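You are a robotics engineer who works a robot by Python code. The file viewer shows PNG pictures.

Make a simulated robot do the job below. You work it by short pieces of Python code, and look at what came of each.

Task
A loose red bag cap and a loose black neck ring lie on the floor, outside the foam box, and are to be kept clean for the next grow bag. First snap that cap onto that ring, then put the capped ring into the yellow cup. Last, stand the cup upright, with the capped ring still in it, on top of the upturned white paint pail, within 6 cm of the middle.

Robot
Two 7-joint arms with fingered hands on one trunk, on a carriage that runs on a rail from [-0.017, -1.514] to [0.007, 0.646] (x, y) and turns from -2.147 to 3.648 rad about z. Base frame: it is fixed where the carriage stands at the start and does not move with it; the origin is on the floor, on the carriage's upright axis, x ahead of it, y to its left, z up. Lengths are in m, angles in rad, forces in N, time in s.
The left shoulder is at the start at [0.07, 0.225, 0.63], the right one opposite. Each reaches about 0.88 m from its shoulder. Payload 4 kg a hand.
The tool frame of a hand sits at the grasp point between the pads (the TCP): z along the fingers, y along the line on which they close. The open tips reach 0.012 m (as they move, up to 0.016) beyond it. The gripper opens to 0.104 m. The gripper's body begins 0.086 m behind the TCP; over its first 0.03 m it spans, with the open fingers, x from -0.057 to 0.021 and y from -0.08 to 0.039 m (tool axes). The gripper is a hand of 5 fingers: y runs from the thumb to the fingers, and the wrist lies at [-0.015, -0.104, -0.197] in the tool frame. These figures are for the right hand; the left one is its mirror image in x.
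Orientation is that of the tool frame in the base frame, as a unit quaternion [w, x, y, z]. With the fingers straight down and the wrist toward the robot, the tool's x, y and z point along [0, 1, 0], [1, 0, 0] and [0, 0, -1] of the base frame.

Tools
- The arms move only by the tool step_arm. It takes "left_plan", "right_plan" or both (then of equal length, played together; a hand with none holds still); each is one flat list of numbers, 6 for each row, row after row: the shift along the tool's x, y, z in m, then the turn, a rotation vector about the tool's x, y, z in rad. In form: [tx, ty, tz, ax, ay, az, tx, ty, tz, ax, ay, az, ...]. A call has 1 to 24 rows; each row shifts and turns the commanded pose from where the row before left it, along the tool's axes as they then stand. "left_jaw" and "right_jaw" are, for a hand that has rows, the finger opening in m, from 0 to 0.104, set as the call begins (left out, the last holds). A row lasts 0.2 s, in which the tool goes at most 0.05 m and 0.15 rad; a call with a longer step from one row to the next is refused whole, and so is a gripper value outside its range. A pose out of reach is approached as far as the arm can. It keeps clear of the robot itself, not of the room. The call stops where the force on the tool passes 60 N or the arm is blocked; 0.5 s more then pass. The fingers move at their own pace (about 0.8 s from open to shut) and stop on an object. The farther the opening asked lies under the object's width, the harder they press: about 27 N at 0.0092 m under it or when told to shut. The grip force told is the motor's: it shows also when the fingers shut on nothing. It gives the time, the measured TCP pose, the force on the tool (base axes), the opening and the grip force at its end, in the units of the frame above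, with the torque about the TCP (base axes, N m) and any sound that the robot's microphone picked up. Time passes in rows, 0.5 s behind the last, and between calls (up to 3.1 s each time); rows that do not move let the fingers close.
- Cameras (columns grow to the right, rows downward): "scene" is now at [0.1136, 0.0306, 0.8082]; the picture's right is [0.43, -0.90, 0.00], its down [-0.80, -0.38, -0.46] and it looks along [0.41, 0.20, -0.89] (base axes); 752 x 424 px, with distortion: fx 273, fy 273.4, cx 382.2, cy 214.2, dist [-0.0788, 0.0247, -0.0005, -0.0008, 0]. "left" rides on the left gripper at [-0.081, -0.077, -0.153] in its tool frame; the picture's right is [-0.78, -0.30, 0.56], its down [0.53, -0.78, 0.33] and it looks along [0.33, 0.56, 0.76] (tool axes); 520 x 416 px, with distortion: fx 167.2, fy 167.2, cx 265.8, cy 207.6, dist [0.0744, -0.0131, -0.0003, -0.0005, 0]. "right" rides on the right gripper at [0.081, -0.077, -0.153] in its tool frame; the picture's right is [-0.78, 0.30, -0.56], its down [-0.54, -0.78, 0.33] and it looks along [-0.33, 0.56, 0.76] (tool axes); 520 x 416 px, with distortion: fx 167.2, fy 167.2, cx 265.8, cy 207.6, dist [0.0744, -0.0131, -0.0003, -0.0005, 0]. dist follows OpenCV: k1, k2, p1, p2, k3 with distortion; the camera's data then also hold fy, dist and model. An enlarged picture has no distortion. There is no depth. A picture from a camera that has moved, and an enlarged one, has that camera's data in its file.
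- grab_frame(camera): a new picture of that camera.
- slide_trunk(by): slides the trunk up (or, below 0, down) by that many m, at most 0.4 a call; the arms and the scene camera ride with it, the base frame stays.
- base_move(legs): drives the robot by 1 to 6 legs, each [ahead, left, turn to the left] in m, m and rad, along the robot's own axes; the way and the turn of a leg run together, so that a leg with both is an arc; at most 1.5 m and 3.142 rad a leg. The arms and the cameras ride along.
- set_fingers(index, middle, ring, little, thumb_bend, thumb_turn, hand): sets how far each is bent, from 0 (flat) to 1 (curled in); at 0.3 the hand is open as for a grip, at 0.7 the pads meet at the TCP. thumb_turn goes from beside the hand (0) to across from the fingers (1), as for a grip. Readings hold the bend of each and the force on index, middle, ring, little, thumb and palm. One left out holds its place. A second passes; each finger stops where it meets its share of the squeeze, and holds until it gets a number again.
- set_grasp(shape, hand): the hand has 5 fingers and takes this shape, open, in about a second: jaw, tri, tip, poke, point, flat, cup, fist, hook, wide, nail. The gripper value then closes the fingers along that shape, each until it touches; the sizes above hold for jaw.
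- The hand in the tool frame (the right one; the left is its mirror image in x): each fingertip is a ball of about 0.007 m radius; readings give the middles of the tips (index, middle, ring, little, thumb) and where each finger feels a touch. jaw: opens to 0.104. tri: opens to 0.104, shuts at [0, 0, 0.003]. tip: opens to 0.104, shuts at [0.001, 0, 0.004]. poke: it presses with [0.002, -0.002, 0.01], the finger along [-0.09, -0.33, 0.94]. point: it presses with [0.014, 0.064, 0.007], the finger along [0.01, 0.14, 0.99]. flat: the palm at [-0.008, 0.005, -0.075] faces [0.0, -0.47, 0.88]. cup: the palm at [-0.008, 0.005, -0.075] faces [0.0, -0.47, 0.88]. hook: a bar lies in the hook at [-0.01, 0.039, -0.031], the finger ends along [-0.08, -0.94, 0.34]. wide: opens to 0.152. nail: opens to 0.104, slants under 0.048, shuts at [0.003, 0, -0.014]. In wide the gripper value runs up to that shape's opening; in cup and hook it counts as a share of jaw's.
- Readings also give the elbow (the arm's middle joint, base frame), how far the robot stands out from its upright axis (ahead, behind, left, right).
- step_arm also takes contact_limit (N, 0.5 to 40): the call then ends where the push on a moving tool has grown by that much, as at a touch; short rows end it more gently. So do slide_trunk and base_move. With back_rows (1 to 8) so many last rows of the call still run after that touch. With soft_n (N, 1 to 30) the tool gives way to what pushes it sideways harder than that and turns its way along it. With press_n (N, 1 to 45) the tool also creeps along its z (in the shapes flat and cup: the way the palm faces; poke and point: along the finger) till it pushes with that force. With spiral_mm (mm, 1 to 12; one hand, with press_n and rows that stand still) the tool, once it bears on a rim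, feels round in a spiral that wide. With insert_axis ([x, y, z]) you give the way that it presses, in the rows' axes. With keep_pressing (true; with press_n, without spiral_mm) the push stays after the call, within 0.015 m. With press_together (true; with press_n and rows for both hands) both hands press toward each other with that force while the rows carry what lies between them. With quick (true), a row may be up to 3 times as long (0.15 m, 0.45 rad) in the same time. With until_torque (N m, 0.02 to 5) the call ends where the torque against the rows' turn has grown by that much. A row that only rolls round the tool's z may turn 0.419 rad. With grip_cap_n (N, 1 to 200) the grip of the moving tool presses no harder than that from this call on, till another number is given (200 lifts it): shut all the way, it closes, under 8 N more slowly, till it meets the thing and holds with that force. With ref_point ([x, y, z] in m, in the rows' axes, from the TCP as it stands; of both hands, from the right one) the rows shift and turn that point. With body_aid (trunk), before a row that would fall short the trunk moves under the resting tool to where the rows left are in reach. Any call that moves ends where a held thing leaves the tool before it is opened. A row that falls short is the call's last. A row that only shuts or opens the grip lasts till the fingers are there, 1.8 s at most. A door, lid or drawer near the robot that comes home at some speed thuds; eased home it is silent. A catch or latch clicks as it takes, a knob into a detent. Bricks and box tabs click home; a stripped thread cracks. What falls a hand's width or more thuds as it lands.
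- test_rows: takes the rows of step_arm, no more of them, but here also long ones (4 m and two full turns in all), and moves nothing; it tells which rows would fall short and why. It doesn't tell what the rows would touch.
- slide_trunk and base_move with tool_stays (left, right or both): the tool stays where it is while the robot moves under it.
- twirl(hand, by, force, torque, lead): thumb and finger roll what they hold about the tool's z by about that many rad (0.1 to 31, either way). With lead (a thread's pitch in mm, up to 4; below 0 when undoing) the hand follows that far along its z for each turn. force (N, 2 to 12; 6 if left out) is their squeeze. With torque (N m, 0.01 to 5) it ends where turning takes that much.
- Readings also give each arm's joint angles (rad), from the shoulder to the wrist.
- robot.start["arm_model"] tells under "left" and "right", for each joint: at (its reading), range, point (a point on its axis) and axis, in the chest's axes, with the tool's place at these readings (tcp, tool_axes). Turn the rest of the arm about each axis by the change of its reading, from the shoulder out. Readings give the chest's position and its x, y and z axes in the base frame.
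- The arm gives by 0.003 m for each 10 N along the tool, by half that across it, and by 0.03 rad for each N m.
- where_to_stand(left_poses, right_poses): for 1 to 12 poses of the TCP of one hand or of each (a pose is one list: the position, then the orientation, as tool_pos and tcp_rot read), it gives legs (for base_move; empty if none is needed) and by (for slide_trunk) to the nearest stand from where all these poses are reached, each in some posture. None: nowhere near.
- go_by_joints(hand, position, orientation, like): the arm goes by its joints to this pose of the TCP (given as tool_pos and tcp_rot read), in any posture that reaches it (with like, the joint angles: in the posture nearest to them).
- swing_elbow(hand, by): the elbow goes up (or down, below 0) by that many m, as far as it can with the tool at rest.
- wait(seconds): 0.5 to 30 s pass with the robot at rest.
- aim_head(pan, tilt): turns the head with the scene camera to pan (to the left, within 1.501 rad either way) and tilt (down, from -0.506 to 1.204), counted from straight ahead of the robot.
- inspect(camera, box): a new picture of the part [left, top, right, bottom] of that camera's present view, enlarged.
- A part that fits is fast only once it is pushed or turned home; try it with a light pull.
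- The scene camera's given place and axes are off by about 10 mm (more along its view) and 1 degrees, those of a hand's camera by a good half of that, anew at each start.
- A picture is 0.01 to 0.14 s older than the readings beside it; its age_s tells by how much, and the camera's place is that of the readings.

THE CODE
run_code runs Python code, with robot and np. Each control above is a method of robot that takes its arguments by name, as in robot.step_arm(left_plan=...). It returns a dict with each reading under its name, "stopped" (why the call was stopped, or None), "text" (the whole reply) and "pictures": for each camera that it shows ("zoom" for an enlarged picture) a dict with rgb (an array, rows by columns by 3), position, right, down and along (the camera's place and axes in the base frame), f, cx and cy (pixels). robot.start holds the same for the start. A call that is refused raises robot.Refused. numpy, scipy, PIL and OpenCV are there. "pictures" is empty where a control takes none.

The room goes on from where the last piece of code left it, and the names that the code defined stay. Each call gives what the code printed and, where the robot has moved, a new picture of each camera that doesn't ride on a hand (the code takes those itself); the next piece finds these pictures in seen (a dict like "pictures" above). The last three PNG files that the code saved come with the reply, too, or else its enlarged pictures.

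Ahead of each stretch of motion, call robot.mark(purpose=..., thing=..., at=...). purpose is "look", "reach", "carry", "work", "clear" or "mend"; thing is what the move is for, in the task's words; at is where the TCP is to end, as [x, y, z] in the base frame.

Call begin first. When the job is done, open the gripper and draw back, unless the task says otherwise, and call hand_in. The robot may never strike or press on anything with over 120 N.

Request:
begin()

```text
The code runs in /workdir/runs/start0.
clock: 0.0
left_tool_pos: [0.577, 0.272, 0.4753]
left_tcp_rot: [-0.001, 0.707, 0.707, 0.0]
left_contact_force: [-0.4, -0.4, 0.8]
left_ft_torque: [0.01, -0.02, -0.02]
left_gripper_width: 0.1037
left_grasp_force: 0.1
left_shape: jaw
left_bend: [0.3, 0.3, 0.3, 0.3, 0.3, 0.97]
left_finger forces: [0.0, 0.0, 0.0, 0.0, 0.0, 0.0]
left_fingertips: [[-0.0054, 0.0579, 0.0032], [0.0113, 0.0589, 0.0038], [0.0281, 0.0597, 0.0], [0.0422, 0.0571, -0.019], [0.0001, -0.0591, 0.0018]]
left_joint angles: [0.768, 0.513, -0.211, 1.923, 0.559, -1.892, 0.368]
left_elbow: [0.2908, 0.3852, 0.4287]
right_tool_pos: [0.5968, -0.2295, 0.4899]
right_tcp_rot: [0.0, 0.706, 0.708, -0.001]
right_contact_force: [1.1, -0.2, 0.6]
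right_ft_torque: [-0.02, 0.03, 0.02]
right_gripper_width: 0.1039
right_grasp_force: 0.1
right_shape: jaw
right_bend: [0.3, 0.3, 0.3, 0.3, 0.3, 0.97]
right_finger forces: [0.0, 0.0, 0.0, 0.0, 0.0, 0.0]
right_fingertips: [[0.0056, 0.0582, 0.0023], [-0.0112, 0.059, 0.0043], [-0.0283, 0.0586, 0.0009], [-0.0428, 0.0563, -0.019], [0.0, -0.0594, 0.0018]]
right_joint angles: [1.229, 0.834, -0.942, 1.859, -2.201, 1.56, -2.321]
right_elbow: [0.3004, -0.4643, 0.5602]
trunk travel left (down, up): [-0.125, 0.815]
robot x, y, heading: [-0.0008, -0.0017, -0.005]
stands out: [0.674, 0.228, 0.868, 1.735]
chest position: [-0.0006, 0.0011, 0.63]
chest axes: [[1.0, 0.0, 0.0], [0.0, 1.0, 0.0], [0.0, 0.0, 1.0]]
head pan, tilt: [0.449, 1.093]
at 0 s; pictures: scene
```

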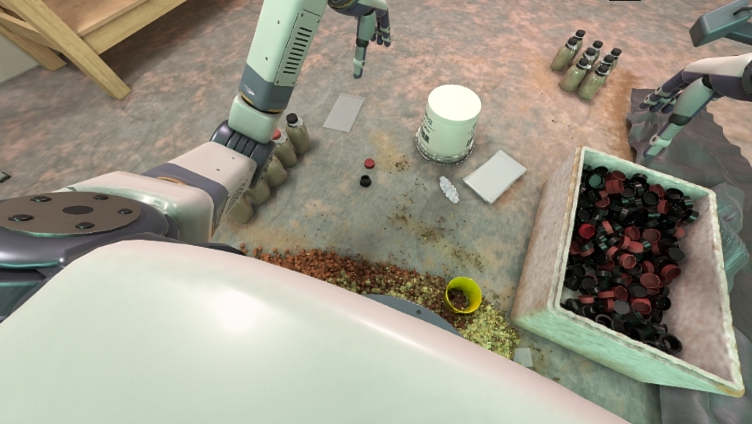

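```python
import json
s=robot.start
print(s.keys())
for k,v in s['pictures'].items():
    print(k,{a:(b if a!='rgb' else b.shape) for a,b in v.items()})
print(json.dumps(s['arm_model'],default=str))
from PIL import Image
def save(p,name,scale=1):
    im=Image.fromarray(p['rgb'] if isinstance(p,dict) else p)
    if scale!=1: im=im.resize((int(im.width*scale),int(im.height*scale)),Image.LANCZOS)
    im.save(name)
z1=robot.inspect(camera='scene',box=[335,140,405,200])
z2=robot.inspect(camera='scene',box=[420,255,510,335])
z3=robot.inspect(camera='scene',box=[390,70,540,215])
for i,z in enumerate([z1,z2,z3]):
    print(z['text']); p=z['pictures']['zoom']; print({a:(b if a!='rgb' else b.shape) for a,b in p.items()})
    save(p,f'z{i}.png')
```

```text
dict_keys(['stopped', 'text', 'clock', 'left_tool_pos', 'left_tcp_rot', 'left_contact_force', 'left_ft_torque', 'left_gripper_width', 'left_grasp_force', 'left_shape', 'left_bend', 'left_finger forces', 'left_fingertips', 'left_joint angles', 'left_elbow', 'right_tool_pos', 'right_tcp_rot', 'right_contact_force', 'right_ft_torque', 'right_gripper_width', 'right_grasp_force', 'right_shape', 'right_bend', 'right_finger forces', 'right_fingertips', 'right_joint angles', 'right_elbow', 'trunk travel left (down, up)', 'robot x, y, heading', 'stands out', 'chest position', 'chest axes', 'head pan, tilt', 'pictures', 'arm_model'])
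scene {'position': array([0.1136, 0.0306, 0.8082]), 'right': array([ 0.4336, -0.9011,  0.    ]), 'down': array([-0.7999, -0.3849, -0.4604]), 'along': array([ 0.4149,  0.1996, -0.8877]), 'f': 273.0, 'cx': 382.2, 'cy': 214.2, 'fy': 273.4, 'dist': array([-0.0788,  0.0247, -0.0005, -0.0008,  0.    ]), 'model': 'radial', 'age_s': 0.104, 'rgb': (424, 752, 3)}
right {'position': array([ 0.5219, -0.1471,  0.6429]), 'right': array([ 0.2958, -0.7761,  0.557 ]), 'down': array([-0.7766, -0.5349, -0.3328]), 'along': array([ 0.5562, -0.3341, -0.761 ]), 'f': 167.2, 'cx': 265.8, 'cy': 207.6, 'fy': 167.2, 'dist': array([ 0.0744, -0.0131, -0.0003, -0.0005,  0.    ]), 'model': 'radial', 'age_s': 0.12, 'rgb': (416, 520, 3)}
left {'position': array([0.5009, 0.1898, 0.6277]), 'right': array([-0.2958, -0.7752, -0.5582]), 'down': array([-0.7772,  0.535 , -0.3313]), 'along': array([ 0.5554,  0.3359, -0.7607]), 'f': 167.2, 'cx': 265.8, 'cy': 207.6, 'fy': 167.2, 'dist': array([ 0.0744, -0.0131, -0.0003, -0.0005,  0.    ]), 'model': 'radial', 'age_s': 0.107, 'rgb': (416, 520, 3)}
{"left": {"at": [0.76829, 0.514, -0.21101, 1.9237, 0.55833, -1.89124, 0.36757], "range": [[-1.15192, 2.96706], [-0.40143, 2.56563], [-2.56563, 2.56563], [0.03491, 2.51327], [-2.86234, 2.86234], [-2.00713, 2.00713], [-3.00197, 3.00197]], "point": [[0.07, 0.155, 0.0], [0.07, 0.225, 0.0], [0.1317, 0.2751, -0.0639], [0.2912, 0.3885, -0.2008], [0.361, 0.3616, -0.128], [0.4737, 0.2874, 0.0427], [0.5068, 0.2874, -0.0012]], "axis": [[0.0, -1.0, 0.0], [0.7191, 0.0, 0.6949], [-0.6051, -0.4916, 0.6262], [0.1835, -0.8515, -0.4912], [-0.5179, 0.341, -0.7846], [-0.287, -0.9332, -0.2162], [-0.6017, 0.0, 0.7987]], "slides": [false, false, false, false, false, false, false], "tcp": [0.5781, 0.2724, -0.1546], "tool_axes": [[0.0, 1.0, 0.0],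 [1.0, 0.0, -0.0001], [-0.0001, 0.0, -1.0]]}, "right": {"at": [1.22819, 0.83339, -0.94195, 1.85895, -2.20016, 1.56085, -2.32094], "range": [[-1.15192, 2.96706], [-0.40143, 2.56563], [-2.56563, 2.56563], [0.03491, 2.51327], [-2.86234, 2.86234], [-2.00713, 2.00713], [-3.00197, 3.00197]], "point": [[0.07, -0.155, 0.0], [0.07, -0.225, 0.0], [0.1346, -0.3005, -0.023], [0.3005, -0.4658, -0.0698], [0.3733, -0.402, -0.0309], [0.4931, -0.2428, 0.0567], [0.5262, -0.2428, 0.0128]], "axis": [[0.0, -1.0, 0.0], [-0.336, 0.0, -0.9419], [0.6333, -0.7402, -0.2259], [-0.1383, -0.3955, 0.908], [0.5502, 0.7317, 0.4025], [-0.5844, 0.6816, -0.4404], [0.6019, 0.0001, -0.7985]], "slides": [false, false, false, false, false, false, false], "tcp": [0.5975, -0.2277, -0.1405], "tool_axes": [[-0.0002, 1.0, 0.0], [1.0, 0.0002, 0.0001], [0.0001, 0.0, -1.0]]}}
6.96 times; it has an f, cx and cy of its own
{'position': array([0.1136, 0.0306, 0.8082]), 'right': array([ 0.4336, -0.9011,  0.    ]), 'down': array([-0.7999, -0.3849, -0.4604]), 'along': array([ 0.4149,  0.1996, -0.8877]), 'f': 1899.0, 'cx': 461.2, 'cy': 519.0, 'age_s': 0.113, 'rgb': (421, 752, 3)}
5.02 times; it has an f, cx and cy of its own
{'position': array([0.1136, 0.0306, 0.8082]), 'right': array([ 0.4336, -0.9011,  0.    ]), 'down': array([-0.7999, -0.3849, -0.4604]), 'along': array([ 0.4149,  0.1996, -0.8877]), 'f': 1371.8, 'cx': -51.0, 'cy': -205.4, 'age_s': 0.106, 'rgb': (421, 752, 3)}
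2.78 times; it has an f, cx and cy of its own
{'position': array([0.1136, 0.0306, 0.8082]), 'right': array([ 0.4336, -0.9011,  0.    ]), 'down': array([-0.7999, -0.3849, -0.4604]), 'along': array([ 0.4149,  0.1996, -0.8877]), 'f': 760.0, 'cx': 135.6, 'cy': 418.1, 'age_s': 0.123, 'rgb': (421, 752, 3)}
at 3 s; pictures: z0.png, z1.png, z2.png
```

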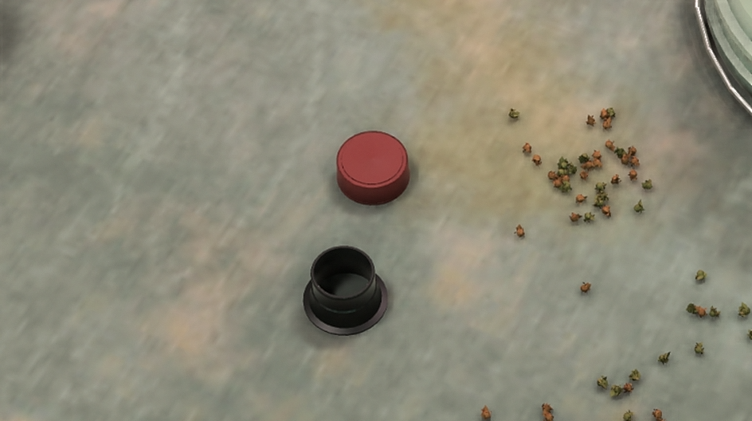

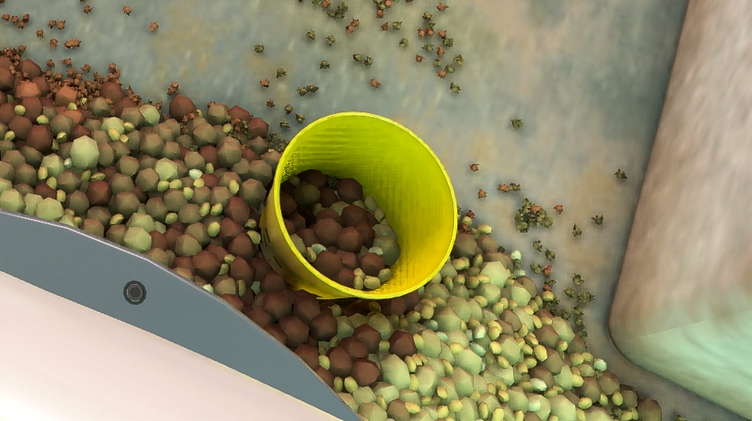

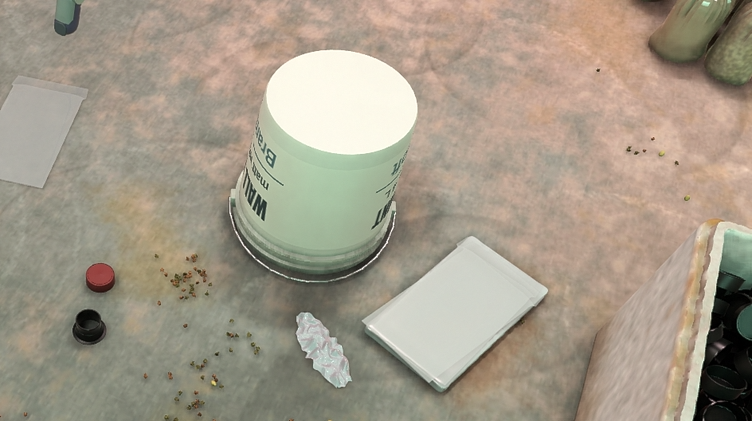

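```python
import cv2
from scipy.spatial.transform import Rotation as Rot
def ray(p,u,v):
    if 'dist' in p and p.get('dist') is not None:
        K=np.array([[p['f'],0,p['cx']],[0,p.get('fy',p['f']),p['cy']],[0,0,1.]])
        x,y=cv2.undistortPointsIter(np.array([[[u,v]]],float),K,np.array(p['dist'],float),None,None,(3,100,1e-9))[0,0]
    else:
        x=(u-p['cx'])/p['f'];y=(v-p['cy'])/p.get('fy',p['f'])
    d=np.array(p['right'])*x+np.array(p['down'])*y+np.array(p['along'])
    return np.array(p['position']),d/np.linalg.norm(d)
def hit(p,u,v,z=0.):
    o,d=ray(p,u,v); return o+d*(z-o[2])/d[2]
def proj(p,P):
    P=np.atleast_2d(P)-np.array(p['position'])
    c=np.stack([P@p['right'],P@p['down'],P@p['along']],1)
    x=c[:,0]/c[:,2];y=c[:,1]/c[:,2]
    if p.get('dist') is not None:
        k1,k2,p1,p2,k3=p['dist'];r2=x*x+y*y;f=1+k1*r2+k2*r2*r2+k3*r2**3
        x,y=x*f+2*p1*x*y+p2*(r2+2*x*x),y*f+p1*(r2+2*y*y)+2*p2*x*y
    return np.stack([x*p['f']+p['cx'],y*p.get('fy',p['f'])+p['cy']],1)
Z1=z1['pictures']['zoom'];Z2=z2['pictures']['zoom'];Z3=z3['pictures']['zoom']
print('cap',hit(Z1,372,158,0.017),hit(Z1,337,160,0.017),hit(Z1,408,160,.017), 'bottom front',hit(Z1,373,205,0))
print('ring',hit(Z1,345,300,0.002),hit(Z1,303,300,0.002),hit(Z1,388,300,.002),hit(Z1,343,272,.028))
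for z in (0.08,0.1,0.12):print('cup',z,hit(Z2,366,205,z),hit(Z2,274,205,z),hit(Z2,457,205,z))
for z in (0.15,0.18,0.2): print('pail',hit(Z3,342,101,z),hit(Z3,266,101,z),hit(Z3,417,101,z))
print(hit(Z3,312,222,0.01))
save(s['pictures']['left'],'l.png',2);save(s['pictures']['right'],'r.png',2);save(s['pictures']['scene'],'s.png',2)
```

```text
cap [0.65406119 0.34216071 0.017     ] [0.64500427 0.35798311 0.017     ] [0.66102415 0.32469087 0.017     ] bottom front [0.63843461 0.33442739 0.        ]
ring [0.57785828 0.31954609 0.002     ] [0.56859477 0.33879736 0.002     ] [0.58734235 0.29983647 0.002     ] [0.57725565 0.31876381 0.028     ]
cup 0.08 [ 0.33189619 -0.1039471   0.08      ] [ 0.31124582 -0.06103186  0.08      ] [ 0.3523221  -0.14639587  0.08      ]
cup 0.1 [ 0.32590069 -0.10025177  0.1       ] [ 0.30581748 -0.0585152   0.1       ] [ 0.3457656  -0.14153468  0.1       ]
cup 0.12 [ 0.31990518 -0.09655643  0.12      ] [ 0.30038914 -0.05599853  0.12      ] [ 0.3392091  -0.13667349  0.12      ]
pail [0.93341592 0.13986535 0.15      ] [0.89238748 0.22512993 0.15      ] [0.97390451 0.05572266 0.15      ]
pail [0.89604965 0.13488516 0.18      ] [0.85689124 0.21626348 0.18      ] [0.93469282 0.0545776  0.18      ]
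pail [0.87113881 0.13156503 0.2       ] [0.83322709 0.21035252 0.2       ] [0.90855169 0.05381422 0.2       ]
[0.8630419 0.1237843 0.01     ]
at 3 s; pictures: l.png, r.png, s.png
```

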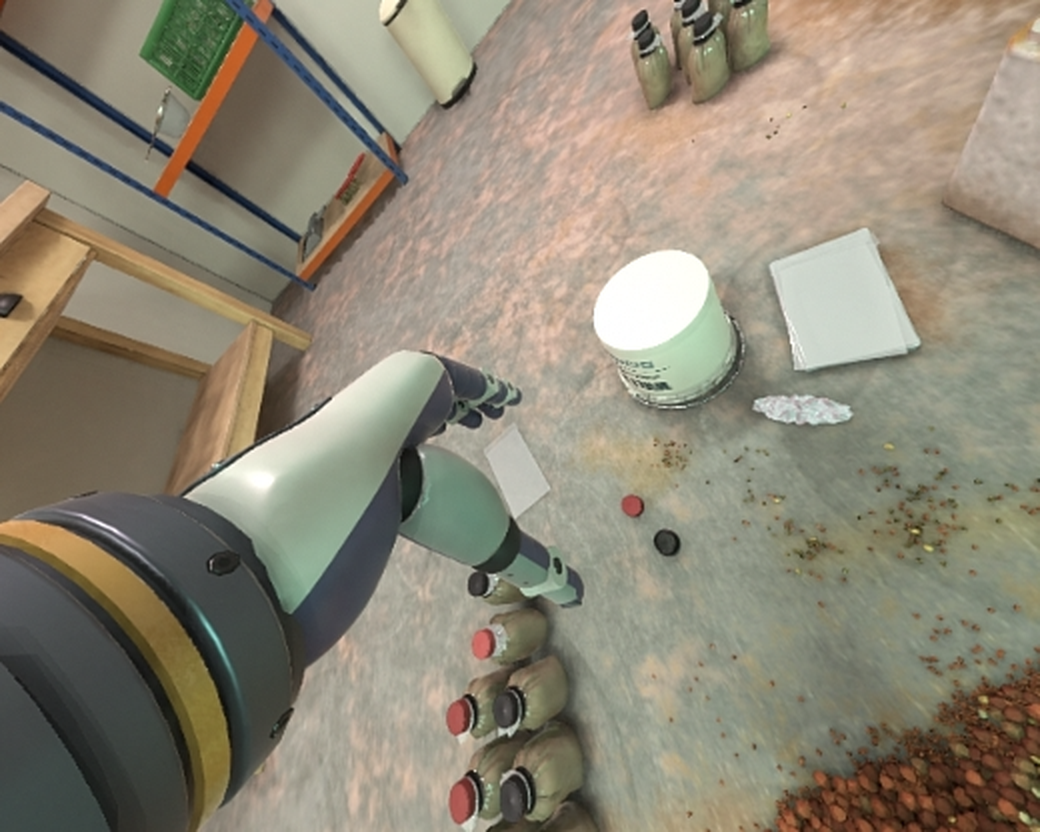

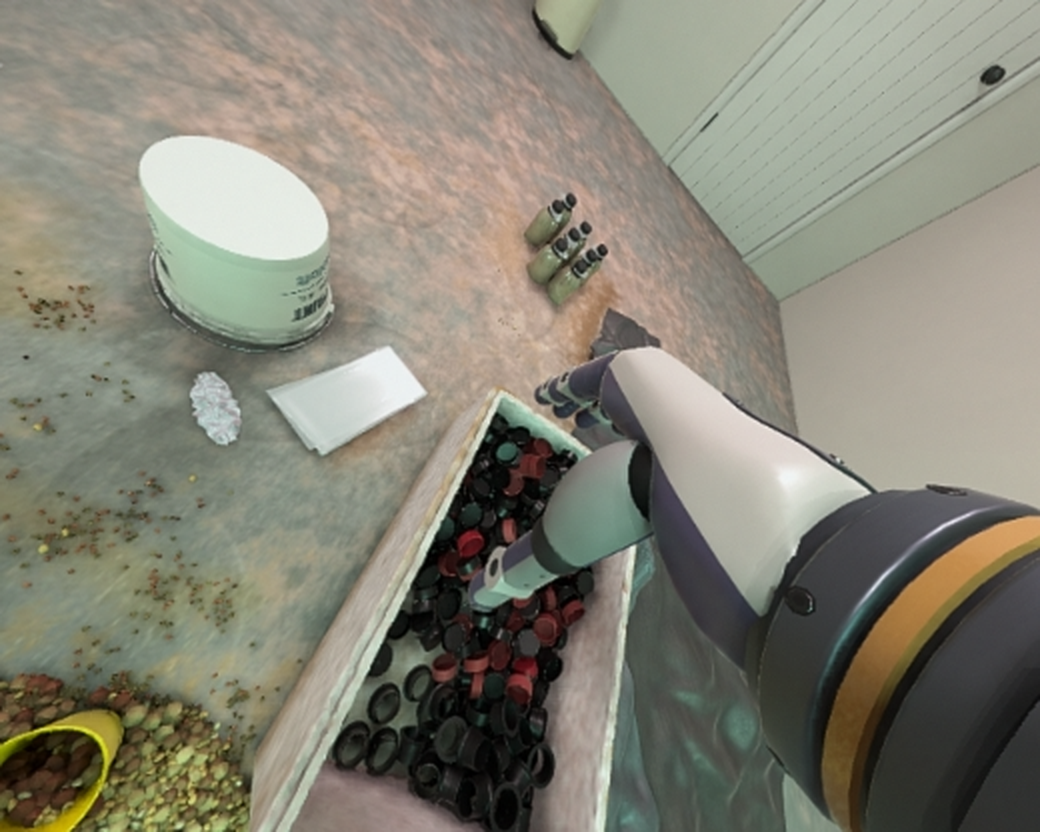

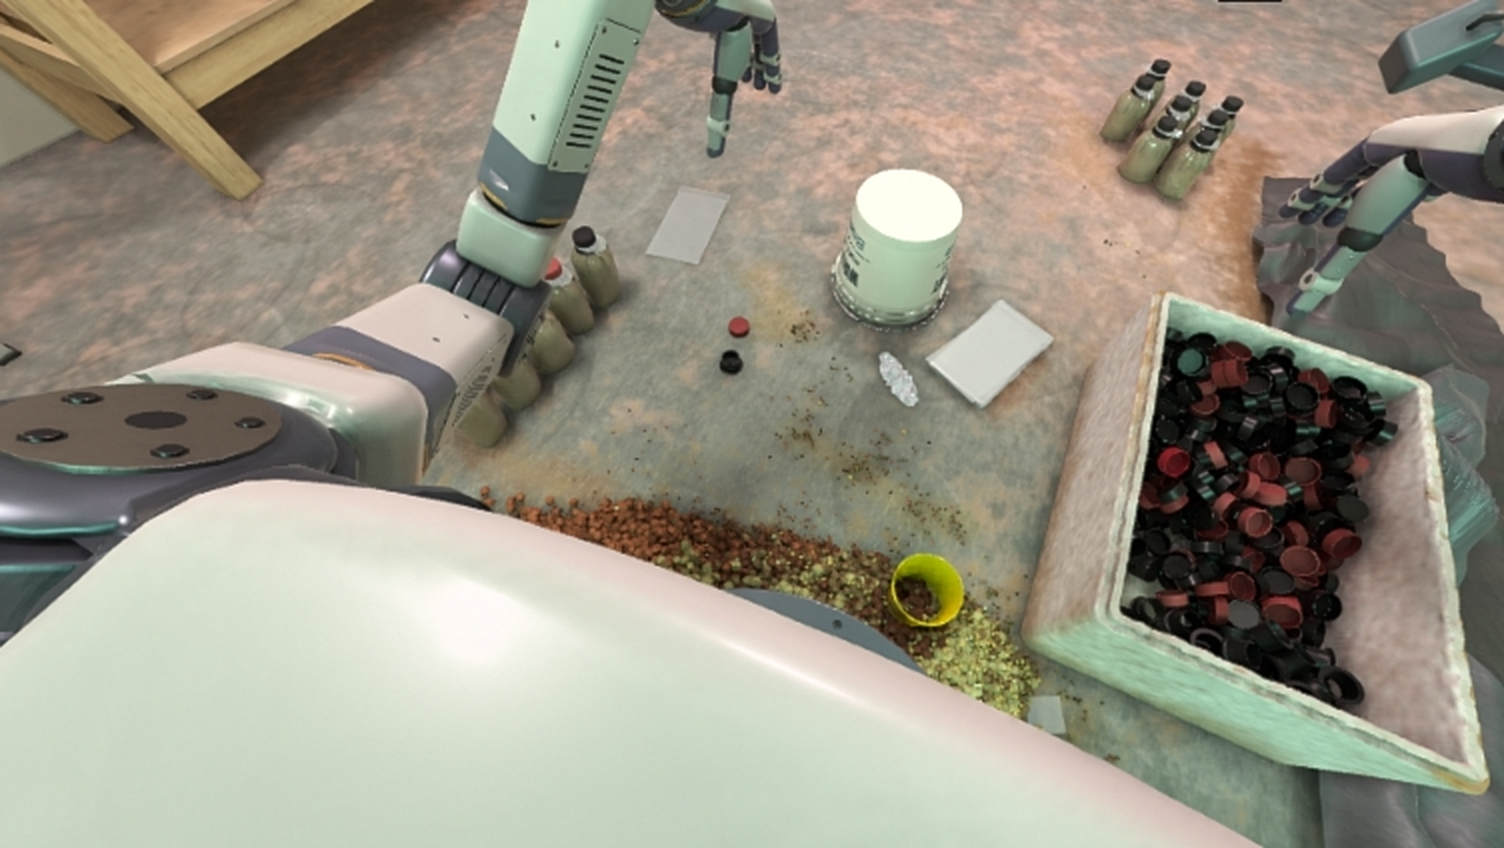

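```python
def zoom(cam,box,name=None):
    z=robot.inspect(camera=cam,box=box); p=z['pictures']['zoom']
    if name: save(p,name)
    return p
L1=zoom('left',[295,235,355,290],'a.png')
R1=zoom('right',[0,335,90,416],'b.png')
L2=zoom('left',[280,110,400,215],'c.png')
for p in (L1,R1,L2): print({a:(b if a!='rgb' else b.shape) for a,b in p.items()})
```

```text
{'position': array([0.5009, 0.1898, 0.6277]), 'right': array([-0.2959, -0.7752, -0.5582]), 'down': array([-0.7771,  0.5351, -0.3312]), 'along': array([ 0.5554,  0.3359, -0.7607]), 'f': 1289.5, 'cx': -188.0, 'cy': -207.0, 'age_s': 0.124, 'rgb': (417, 520, 3)}
{'position': array([ 0.5219, -0.1471,  0.6429]), 'right': array([ 0.2958, -0.7761,  0.557 ]), 'down': array([-0.7766, -0.5349, -0.3328]), 'along': array([ 0.5562, -0.3341, -0.7609]), 'f': 941.4, 'cx': 1366.9, 'cy': -649.5, 'age_s': 0.1, 'rgb': (417, 520, 3)}
{'position': array([0.5009, 0.1898, 0.6277]), 'right': array([-0.2959, -0.7752, -0.5582]), 'down': array([-0.7772,  0.5351, -0.3312]), 'along': array([ 0.5554,  0.3359, -0.7607]), 'f': 679.0, 'cx': -30.6, 'cy': 387.1, 'age_s': 0.123, 'rgb': (417, 520, 3)}
at 7 s; pictures: a.png, b.png, c.png
```

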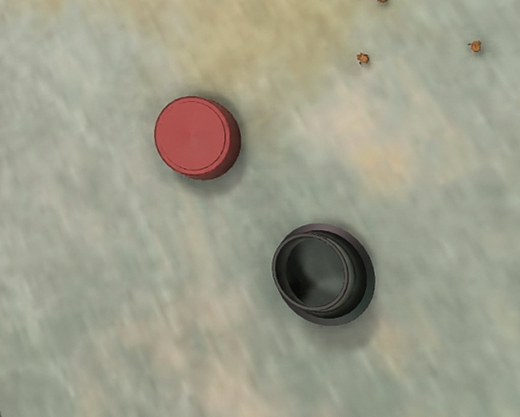

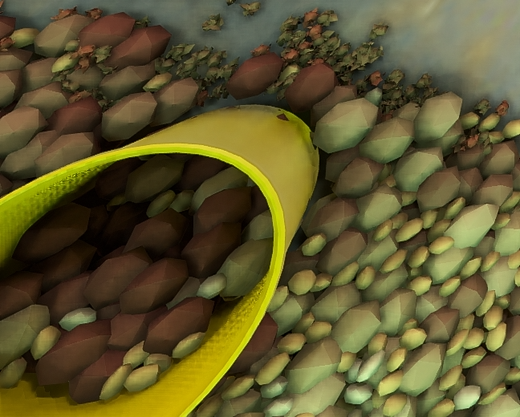

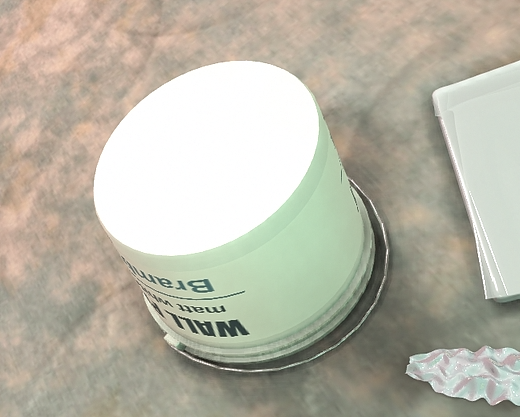

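```python
from scipy.optimize import least_squares
def tri(obs):
    A=np.zeros((3,3));b=np.zeros(3)
    rs=[ray(*o) for o in obs]
    for o,d in rs:
        M=np.eye(3)-np.outer(d,d);A+=M;b+=M@o
    P=np.linalg.solve(A,b)
    return P,[float(np.linalg.norm(np.cross(P-o,d))) for o,d in rs]
def circ(p,pts,z):
    Q=np.array([hit(p,u,v,z)[:2] for u,v in pts])
    r=least_squares(lambda x:np.linalg.norm(Q-x[:2],axis=1)-x[2],[*Q.mean(0),0.03])
    return r.x.round(4),np.abs(r.fun).max().round(4)
def contour(mask):
    c,_=cv2.findContours(mask.astype(np.uint8),cv2.RETR_EXTERNAL,cv2.CHAIN_APPROX_NONE)
    return max(c,key=cv2.contourArea)[:,0,:].astype(float)
print('cap top',tri([(Z1,372,158),(L1,192,135)]))
print('ring top',tri([(Z1,343,272),(L1,311,272)]))
print('ring base',tri([(Z1,345,300),(L1,325,274)]))
print('pellet',tri([(Z1,586,287),(L1,475,46)]),tri([(Z1,520,231),(L1,363,58)]))
# pail
R2=zoom('right',[55,55,185,185],'a.png')
for p in (Z3,L2,R2):
    print(p['rgb'][[100,150],[340,210]])
c3=contour(Z3['rgb'].min(2)>225);cl=contour(L2['rgb'].min(2)>240)
for z in (0.17,0.19,0.2,0.21,0.23):
    print(z,circ(Z3,c3[::5],z),circ(L2,cl[::5],z))
cupS=[(366,112),(457,215),(375,299),(274,195),(300,133),(432,148),(437,272),(300,262)]
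cupR=[(0,197),(100,154),(170,143),(240,160),(280,210),(283,260),(255,335),(190,412)]
for z in (0.06,0.08,0.1,0.12,0.14):
    print(z,circ(Z2,cupS,z),circ(R1,cupR,z))
S0=s['pictures']['scene'];R0=s['pictures']['right'];L0=s['pictures']['left']
print('box corner',tri([(S0,1163/2,294/2),(R0,500/2,392/2)]))
print('box near bottom',hit(S0,1027/2,635/2,0))
```

```text
cap top (array([0.66081815, 0.34411113, 0.00768019]), [0.0017336969334526848, 0.0017336969334527698])
ring top (array([0.58523778, 0.3219964 , 0.01515214]), [0.001524879199817758, 0.0015248791998177832])
ring base (array([ 0.58571979,  0.32252709, -0.01095615]), [0.0016832125731817257, 0.0016832125731816706])
pellet (array([ 0.64373524,  0.2140446 , -0.00627654]), [0.0001474194113655896, 0.00014741941136547484]) (array([ 0.660089  ,  0.25846144, -0.00452414]), [0.0008234326692046986, 0.0008234326692046905])
[[254 251 236]
 [162 151 136]]
[[173 170 156]
 [255 255 255]]
[[200 180 165]
 [254 254 249]]
0.17 (array([0.9107, 0.1387, 0.0895]), np.float64(0.0012)) (array([0.8971, 0.1324, 0.0889]), np.float64(0.0007))
0.19 (array([0.8857, 0.1353, 0.0867]), np.float64(0.0011)) (array([0.8798, 0.1349, 0.085 ]), np.float64(0.0007))
0.2 (array([0.8732, 0.1336, 0.0853]), np.float64(0.0011)) (array([0.8712, 0.1362, 0.0831]), np.float64(0.0007))
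0.21 (array([0.8607, 0.1319, 0.0839]), np.float64(0.0011)) (array([0.8625, 0.1374, 0.0811]), np.float64(0.0007))
0.23 (array([0.8358, 0.1285, 0.0811]), np.float64(0.0011)) (array([0.8452, 0.1399, 0.0773]), np.float64(0.0006))
0.06 (array([ 0.3392, -0.1069,  0.0485]), np.float64(0.0008)) (array([ 0.3164, -0.0904,  0.0488]), np.float64(0.0007))
0.08 (array([ 0.3331, -0.1032,  0.0472]), np.float64(0.0007)) (array([ 0.3234, -0.0923,  0.0471]), np.float64(0.0007))
0.1 (array([ 0.3271, -0.0996,  0.0459]), np.float64(0.0007)) (array([ 0.3305, -0.0942,  0.0454]), np.float64(0.0006))
0.12 (array([ 0.3211, -0.0959,  0.0446]), np.float64(0.0007)) (array([ 0.3375, -0.0962,  0.0438]), np.float64(0.0006))
0.14 (array([ 0.3151, -0.0922,  0.0433]), np.float64(0.0007)) (array([ 0.3446, -0.0981,  0.0421]), np.float64(0.0006))
box corner (array([ 0.82643949, -0.26258042,  0.2302097 ]), [0.0014956607532325174, 0.0014956607532325447])
box near bottom [ 3.54829027e-01 -2.69849357e-01  1.11022302e-16]
at 10 s; pictures: a.png
```

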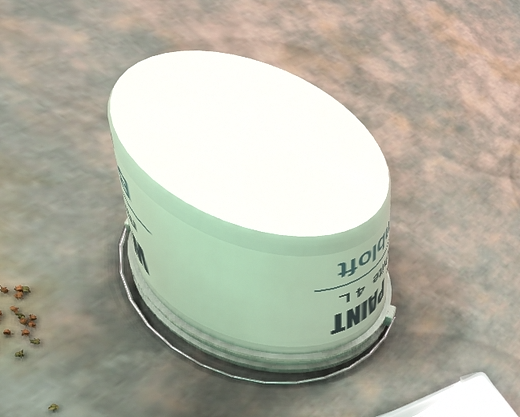

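```python
def Rdown(yaw):
    c,s_=np.cos(yaw),np.sin(yaw)
    return np.array([[-s_,c,0],[c,s_,0],[0,0,-1.]]).T
def q_of(R):
    x,y,z,w=Rot.from_matrix(R).as_quat(); return [w,x,y,z]
def R_of(q): return Rot.from_quat([q[1],q[2],q[3],q[0]]).as_matrix()
def pose(p,yaw): return [float(a) for a in list(p)+q_of(Rdown(yaw))]
P=[pose([.656,.342,.013],-.4),pose([.58,.32,.02],-.4),pose([.328,-.097,.06],-.9),pose([.872,.135,.275],-.2),pose([.872,.135,.35],-.2)]
for sub in (P[:2],P[:3],P):
    print(robot.where_to_stand(left_poses=sub)['text'])
for uv in [(600,300),(575,325),(550,365),(515,400),(480,440)]:
    print('bag base',hit(S0,uv[0]/2,uv[1]/2,0.0).round(3))
print('bag top',tri([(S0,585/2,236/2),(L0,478/2,584/2)]),tri([(S0,552/2,268/2),(L0,484/2,643/2)]))
for z in (0.05,0.1,0.15):
    print(z,[hit(S0,u/2,v/2,z).round(3) for u,v in [(730,589),(790,597),(850,618),(890,645),(920,670)]])
AM=s['arm_model']
def fk(q,side='left'):
    m=AM[side];T=np.eye(4);pts=[]
    for i in range(7):
        a=np.array(m['axis'][i]);a/=np.linalg.norm(a);p=np.array(m['point'][i])
        pts.append(T[:3,:3]@p+T[:3,3])
        Ri=Rot.from_rotvec(a*(q[i]-m['at'][i])).as_matrix()
        Ti=np.eye(4);Ti[:3,:3]=Ri;Ti[:3,3]=p-Ri@p;T=T@Ti
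    return T[:3,:3]@np.array(m['tcp'])+T[:3,3],T[:3,:3]@np.array(m['tool_axes']).T,pts
def ik(p,R,q0,head=0,cz=.505,side='left',by=0):
    Rz=Rot.from_euler('z',head).as_matrix();c=np.array([0,by,cz])
    pl=Rz.T@(np.array(p)-c);Rl=Rz.T@R
    rg=np.array(AM[side]['range'])
    def f(q):
        a,b,_=fk(q,side)
        return np.r_[(a-pl)*10,Rot.from_matrix(Rl.T@b).as_rotvec()*3,(q-q0)*.02]
    r=least_squares(f,np.clip(q0,rg[:,0]+.051,rg[:,1]-.051),bounds=(rg[:,0]+.05,rg[:,1]-.05))
    pts=fk(r.x,side)[2]
    return r.x,np.linalg.norm(r.fun[:3])/10,np.linalg.norm(r.fun[3:6])/3,Rz@pts[3]+c,Rz@pts[5]+c
for head in (0,-.3,-.45,-.6):
    q=np.array(s['left_joint angles']);print('head',head)
    for p_ in P:
        q,e,er,el,wr=ik(p_[:3],R_of(p_[3:]),q,head)
        print(q.round(2),round(e,4),round(er,3),el.round(2),wr.round(2))
```

```text
legs: [[0.0008, 0.0708, 0.0], [0.0, 0.0, -0.524]]
by: -0.1
legs: [[0.0008, 0.0708, 0.0], [0.0, 0.0, -0.524]]
by: -0.1
legs: [[0.0008, 0.0708, 0.0], [0.0, 0.0, -1.047]]
by: -0.1
bag base [0.604 0.617 0.   ]
bag base [ 0.534  0.626 -0.   ]
bag base [0.44  0.615 0.   ]
bag base [ 0.353  0.627 -0.   ]
bag base [0.264 0.634 0.   ]
bag top (array([0.62862457, 0.61864672, 0.13651923]), [0.0035889242770089113, 0.003588924277008795]) (array([0.54627948, 0.63045883, 0.13269654]), [0.002983274518679048, 0.0029832745186791905])
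0.05 [array([0.225, 0.136, 0.05 ]), array([0.251, 0.058, 0.05 ]), array([ 0.26 , -0.026,  0.05 ]), array([ 0.251, -0.087,  0.05 ]), array([ 0.238, -0.133,  0.05 ])]
0.1 [array([0.218, 0.129, 0.1  ]), array([0.242, 0.056, 0.1  ]), array([ 0.251, -0.022,  0.1  ]), array([ 0.242, -0.079,  0.1  ]), array([ 0.23 , -0.123,  0.1  ])]
0.15 [array([0.21 , 0.122, 0.15 ]), array([0.233, 0.054, 0.15 ]), array([ 0.241, -0.019,  0.15 ]), array([ 0.233, -0.071,  0.15 ]), array([ 0.222, -0.112,  0.15 ])]
head 0
[ 0.55  0.42 -0.19  0.98  0.81 -0.95 -0.61] 0.0001 0.0 [0.25 0.36 0.25] [0.57 0.4  0.21]
[ 0.27  0.47 -0.13  1.4   0.74 -1.03 -0.43] 0.0 0.0 [0.17 0.38 0.22] [0.49 0.37 0.22]
[-0.08 -0.   -0.8   1.98  0.01 -1.28 -0.12] 0.0 0.0 [0.06 0.21 0.17] [ 0.27 -0.01  0.26]
[ 1.46 -0.06 -0.36  0.12  0.42 -0.87 -0.12] 0.0318 0.066 [0.41 0.2  0.49] [0.73 0.17 0.47]
[ 1.57 -0.06 -0.35  0.12  0.41 -0.97 -0.11] 0.0311 0.068 [0.41 0.2  0.52] [0.73 0.17 0.54]
head -0.3
[ 0.14  0.61  0.21  1.24  0.88 -0.98 -0.56] 0.0 0.0 [0.25 0.37 0.23] [0.57 0.4  0.21]
[-0.13  0.55  0.32  1.58  0.82 -1.02 -0.43] 0.0 0.0 [0.17 0.38 0.22] [0.49 0.37 0.22]
[-0.32 -0.05 -0.49  2.15 -0.07 -1.25 -0.2 ] 0.0 0.0 [0.04 0.2  0.18] [ 0.27 -0.01  0.26]
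[ 1.2   0.29 -0.06  0.62  0.24 -1.2  -0.11] 0.0001 0.0 [0.46 0.2  0.41] [0.77 0.17 0.47]
[ 1.33  0.3  -0.07  0.62  0.22 -1.31 -0.11] 0.0 0.0 [0.47 0.19 0.45] [0.77 0.17 0.55]
head -0.45
[-0.05  0.58  0.52  1.31  0.88 -1.03 -0.63] 0.0 0.0 [0.25 0.35 0.23] [0.57 0.4  0.21]
[-0.28  0.45  0.61  1.63  0.84 -1.07 -0.53] 0.0 0.0 [0.17 0.34 0.21] [0.49 0.37 0.22]
[-0.46 -0.18 -0.3   2.23 -0.09 -1.2  -0.34] 0.0 0.0 [0.01 0.17 0.2 ] [ 0.27 -0.01  0.26]
[ 1.04  0.42  0.16  0.89  0.17 -1.34 -0.16] 0.0001 0.0 [0.47 0.18 0.36] [0.77 0.17 0.47]
[ 1.17  0.43  0.13  0.89  0.15 -1.46 -0.15] 0.0 0.0 [0.49 0.18 0.4 ] [0.77 0.17 0.55]
head -0.6
[-0.18  0.52  0.82  1.34  0.89 -1.09 -0.72] 0.0 0.0 [0.26 0.32 0.22] [0.57 0.4  0.21]
[-0.36  0.34  0.89  1.65  0.86 -1.13 -0.65] 0.0 0.0 [0.18 0.31 0.21] [0.49 0.37 0.22]
[-0.57 -0.35 -0.11  2.31 -0.06 -1.15 -0.5 ] 0.0 0.0 [-0.01  0.14  0.23] [ 0.27 -0.01  0.26]
[ 0.9   0.53  0.38  1.06  0.14 -1.43 -0.21] 0.0001 0.0 [0.48 0.16 0.34] [0.77 0.17 0.47]
[ 1.04  0.56  0.33  1.06  0.12 -1.56 -0.21] 0.0 0.0 [0.5  0.15 0.38] [0.77 0.17 0.55]
at 13 s; pictures: scene
```

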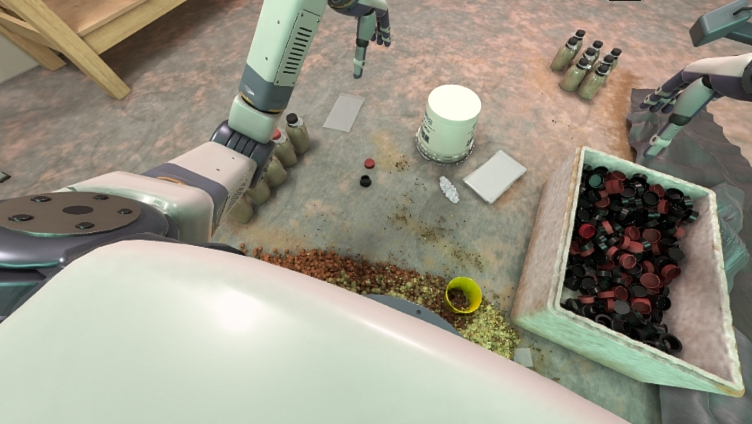

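```python
from scipy.spatial.transform import Slerp
from scipy.interpolate import PchipInterpolator, CubicSpline
last=s
def cur(side='left',r=None):
    r=r or last
    return np.array(r[side+'_tool_pos']),R_of(r[side+'_tcp_rot'])
def rows_from(p0,R0,poses):
    out=[]
    for p,R in poses:
        out+=list(R0.T@(np.array(p)-p0))+list(Rot.from_matrix(R0.T@R).as_rotvec())
        p0,R0=np.array(p),R
    return [float(a) for a in out]
def emul(head,dz,plist):
    Rz=Rot.from_euler('z',-head).as_matrix()
    ps=[(Rz@np.array(p)+[0,0,-dz],Rz@Rdown(y)) for p,y in plist]
    return robot.test_rows(left_plan=rows_from(*cur(),ps))['text']
route=[([.656,.342,.12],-.3),([.656,.342,.012],-.3),([.6,.33,.06],-.3),([.58,.32,.02],-.3),([.55,.28,.15],-.4),([.328,-.097,.17],-.9),([.328,-.097,.06],-.9),([.33,-.097,.22],-.9),([.872,.135,.36],-.1),([.872,.135,.27],-.1),([.85,.135,.38],-.1)]
for head,dz in [(-.6,0),(-.6,-.1),(-.75,-.1)]:
    print(head,dz,emul(head,dz,route))
    q=np.array(s['left_joint angles'])
    for p_,y in route:
        q,e,er,el,wr=ik(p_,Rdown(y),q,head,.63+dz)
        print('  ',q.round(2),round(e,4),round(er,3),el.round(2),wr.round(2))
```

```text
-0.6 0 every row is in reach
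left fingertips at the last pose, as now bent (base frame): [[0.68, 0.614, 0.377], [0.673, 0.63, 0.376], [0.666, 0.645, 0.38], [0.656, 0.657, 0.399], [0.575, 0.563, 0.378]]
   [-0.2   0.51  0.77  1.33  0.85 -0.98 -0.59] 0.0 0.0 [0.25 0.32 0.34] [0.56 0.39 0.32]
   [-0.04  0.49  0.72  0.89  0.96 -0.75 -0.93] 0.0 0.0 [0.28 0.29 0.34] [0.56 0.39 0.21]
   [-0.26  0.35  0.8   1.34  0.85 -0.89 -0.71] 0.0 0.0 [0.2  0.29 0.32] [0.5  0.38 0.26]
   [-0.26  0.3   0.78  1.27  0.87 -0.8  -0.8 ] 0.0 0.0 [0.19 0.28 0.32] [0.48 0.37 0.22]
   [-0.42  0.26  0.83  1.82  0.8  -1.12 -0.54] 0.0 0.0 [0.14 0.3  0.33] [0.46 0.33 0.35]
   [-0.58 -0.34 -0.09  2.27 -0.04 -1.1  -0.5 ] 0.0 0.0 [-0.01  0.14  0.35] [ 0.27 -0.01  0.37]
   [-0.53 -0.26 -0.03  1.92  0.06 -0.79 -0.51] 0.0 0.0 [0.01 0.16 0.34] [ 0.27 -0.01  0.26]
   [-0.54 -0.35 -0.14  2.4  -0.1  -1.27 -0.48] 0.0 0.0 [-0.    0.13  0.35] [ 0.28 -0.01  0.42]
   [ 0.83  0.49  0.4   1.06  0.08 -1.35 -0.11] 0.0001 0.0 [0.47 0.15 0.44] [0.77 0.16 0.56]
   [ 0.74  0.46  0.42  0.94  0.1  -1.14 -0.12] 0.0 0.0 [0.45 0.16 0.42] [0.77 0.16 0.47]
   [ 0.78  0.48  0.41  1.21  0.09 -1.46 -0.1 ] 0.0 0.0 [0.46 0.16 0.43] [0.75 0.16 0.58]
-0.6 -0.1 left hand would fall short: row 6, 7, 8, 9 (row 6: joint 4 at its end (1 is at the shoulder); short by 0.2 m and 0.227 rad; another posture of the arm reaches the last pose; with body_aid the robot looks for a place from which the rows are in reach)
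left fingertips at the last pose, as now bent (base frame): [[0.68, 0.614, 0.477], [0.673, 0.63, 0.476], [0.666, 0.645, 0.48], [0.656, 0.657, 0.499], [0.575, 0.563, 0.478]]
   [-0.15  0.5   0.93  1.57  0.75 -1.3  -0.52] 0.0 0.0 [0.26 0.31 0.24] [0.56 0.39 0.32]
   [-0.11  0.43  0.87  1.3   0.76 -1.05 -0.71] 0.0 0.0 [0.26 0.29 0.23] [0.56 0.39 0.21]
   [-0.26  0.33  0.94  1.64  0.75 -1.19 -0.59] 0.0 0.0 [0.2  0.29 0.22] [0.5  0.38 0.26]
   [-0.28  0.25  0.93  1.61  0.74 -1.1  -0.65] 0.0 0.0 [0.18 0.27 0.21] [0.48 0.37 0.22]
   [-0.36  0.29  0.97  2.04  0.8  -1.43 -0.44] 0.0 0.0 [0.17 0.3  0.23] [0.46 0.33 0.35]
   [-0.42 -0.24 -0.25  2.46 -0.16 -1.47 -0.3 ] 0.0167 0.015 [0.04 0.14 0.22] [ 0.28 -0.02  0.36]
   [-0.55 -0.16 -0.18  2.24 -0.05 -1.08 -0.29] 0.0 0.0 [0.02 0.19 0.23] [ 0.27 -0.01  0.26]
   [-0.23 -0.35 -0.26  2.46 -0.27 -1.7  -0.35] 0.0405 0.059 [0.07 0.08 0.22] [ 0.3  -0.05  0.4 ]
   [ 1.02  0.51  0.38  1.09  0.01 -1.54 -0.14] 0.0001 0.0 [0.5  0.14 0.39] [0.77 0.16 0.56]
   [ 0.86  0.47  0.44  1.07  0.04 -1.38 -0.14] 0.0 0.0 [0.47 0.15 0.35] [0.77 0.16 0.47]
   [ 0.99  0.5   0.39  1.21  0.02 -1.64 -0.14] 0.0 0.0 [0.49 0.14 0.38] [0.75 0.16 0.58]
-0.75 -0.1 left hand would fall short: row 6, 7, 8, 9 (row 6: joint 4 at its end (1 is at the shoulder); short by 0.226 m and 0.262 rad; another posture of the arm reaches the last pose; with body_aid the robot looks for a place from which the rows are in reach)
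left fingertips at the last pose, as now bent (base frame): [[0.581, 0.709, 0.476], [0.571, 0.723, 0.475], [0.562, 0.737, 0.479], [0.55, 0.747, 0.498], [0.484, 0.643, 0.477]]
   [-0.25  0.45  1.19  1.57  0.78 -1.34 -0.61] 0.0 0.0 [0.27 0.28 0.24] [0.56 0.39 0.32]
   [-0.19  0.39  1.14  1.3   0.78 -1.09 -0.8 ] 0.0 0.0 [0.27 0.26 0.23] [0.56 0.39 0.21]
   [-0.31  0.26  1.2   1.64  0.79 -1.24 -0.69] 0.0 0.0 [0.21 0.26 0.22] [0.5  0.38 0.26]
   [-0.31  0.18  1.18  1.6   0.79 -1.15 -0.76] 0.0 0.0 [0.19 0.24 0.21] [0.48 0.37 0.22]
   [-0.4   0.2   1.22  2.03  0.85 -1.47 -0.55] 0.0 0.0 [0.17 0.26 0.22] [0.46 0.33 0.35]
   [-0.48 -0.35 -0.07  2.46 -0.15 -1.38 -0.37] 0.0409 0.028 [0.03 0.12 0.24] [ 0.29 -0.03  0.34]
   [-0.65 -0.28 -0.01  2.3  -0.   -1.02 -0.38] 0.0 0.0 [0.01 0.17 0.26] [ 0.27 -0.01  0.26]
   [-0.23 -0.35 -0.12  2.46 -0.27 -1.68 -0.33] 0.0663 0.093 [0.08 0.07 0.22] [ 0.31 -0.07  0.39]
   [ 0.88  0.65  0.55  1.2   0.04 -1.6  -0.18] 0.0 0.0 [0.51 0.13 0.38] [0.77 0.16 0.56]
   [ 0.72  0.58  0.63  1.18  0.07 -1.44 -0.19] 0.0 0.0 [0.48 0.13 0.33] [0.77 0.16 0.47]
   [ 0.86  0.64  0.56  1.32  0.05 -1.7  -0.17] 0.0 0.0 [0.51 0.13 0.37] [0.75 0.16 0.58]
at 19 s; pictures: scene
```

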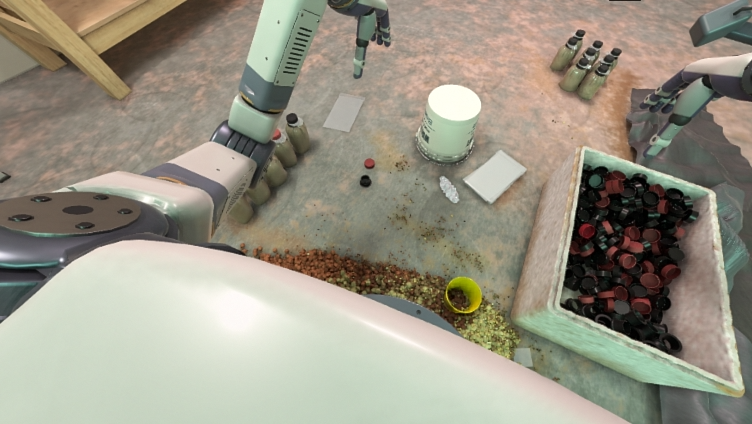

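```python
def show(r,side='left'):
    global last
    last=r
    print('stopped:',r['stopped'])
    for k in ('tool_pos','tcp_rot','contact_force','ft_torque','gripper_width','grasp_force','bend','finger forces','fingertips','joint angles','elbow'):
        print(' ',k,r.get(side+'_'+k))
    for k in r:
        if not k.startswith(('left_','right_')) and k not in('text','pictures','stopped','chest axes','stands out','trunk travel left (down, up)'): print(' ',k,r[k])
robot.mark(purpose='reach',thing='red bag cap',at=[.656,.342,.012])
r=robot.base_move(legs=[[0,0,-.6]],tool_stays='left')
print(r['text']); last=r
r=robot.set_grasp(shape='tri',hand='left'); show(r)
L3=zoom('left',[295,235,355,290],'a.png')
g=robot.grab_frame(camera='left');LF1=g['pictures']['left'];save(LF1,'b.png',2)
```

```text
clock: 24.2
left_tool_pos: [0.5804, 0.269, 0.4759]
left_tcp_rot: [0.002, 0.71, 0.704, 0.0]
left_contact_force: [-0.9, 0.0, 0.5]
left_ft_torque: [-0.01, 0.0, 0.01]
left_gripper_width: 0.1037
left_grasp_force: 0.0
left_shape: jaw
left_bend: [0.3, 0.3, 0.3, 0.3, 0.3, 0.97]
left_finger forces: [0.0, 0.0, 0.0, 0.0, 0.0, 0.0]
left_fingertips: [[-0.0054, 0.0579, 0.0032], [0.0113, 0.0589, 0.0038], [0.0281, 0.0597, 0.0], [0.0422, 0.0571, -0.019], [0.0001, -0.0591, 0.0018]]
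left_joint angles: [-0.094, 0.787, 0.998, 2.239, 0.782, -2.009, 0.297]
left_elbow: [0.3217, 0.3573, 0.4041]
right_tool_pos: [0.3611, -0.5278, 0.4891]
right_tcp_rot: [0.0, 0.886, 0.464, 0.0]
right_contact_force: [-0.7, 0.2, 1.0]
right_ft_torque: [0.0, 0.03, 0.0]
right_gripper_width: 0.1039
right_grasp_force: 0.1
right_shape: jaw
right_bend: [0.3, 0.3, 0.3, 0.3, 0.3, 0.97]
right_finger forces: [0.1, 0.1, 0.1, 0.1, 0.0, 0.0]
right_fingertips: [[0.0056, 0.0582, 0.0023], [-0.0112, 0.059, 0.0043], [-0.0283, 0.0586, 0.0009], [-0.0428, 0.0563, -0.019], [0.0, -0.0594, 0.0018]]
right_joint angles: [1.229, 0.833, -0.942, 1.859, -2.199, 1.562, -2.321]
right_elbow: [-0.02, -0.5538, 0.5607]
trunk travel left (down, up): [-0.125, 0.815]
robot x, y, heading: [0.0031, -0.0007, -0.605]
stands out: [1.077, 0.59, 0.788, 1.506]
chest position: [-0.0006, 0.001, 0.6296]
chest axes: [[0.8216, -0.5701, 0.0], [0.5701, 0.8216, 0.0], [0.0, 0.0, 1.0]]
head pan, tilt: [0.449, 1.093]
stopped: None
  tool_pos [0.5805, 0.2689, 0.476]
  tcp_rot [0.002, 0.71, 0.704, 0.0]
  contact_force [1.1, 0.1, 0.0]
  ft_torque [0.0, 0.02, 0.0]
  gripper_width 0.1019
  grasp_force 0.1
  bend [0.31, 0.3, 0.92, 0.92, 0.3, 0.97]
  finger forces [0.1, 0.0, 0.0, 0.0, 0.1, 0.0]
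  fingertips [[-0.0089, 0.0585, 0.003], [0.0097, 0.0584, 0.0041], [0.0245, -0.0069, -0.0502], [0.0371, -0.0087, -0.0562], [0.0001, -0.0591, 0.0018]]
  joint angles [-0.094, 0.787, 0.998, 2.239, 0.782, -2.009, 0.297]
  elbow [0.3236, 0.354, 0.3974]
  clock 25.1
  robot x, y, heading [0.0031, -0.0007, -0.605]
  chest position [-0.0006, 0.001, 0.6296]
  head pan, tilt [0.449, 1.093]
at 25 s; pictures: scene, a.png, b.png
```

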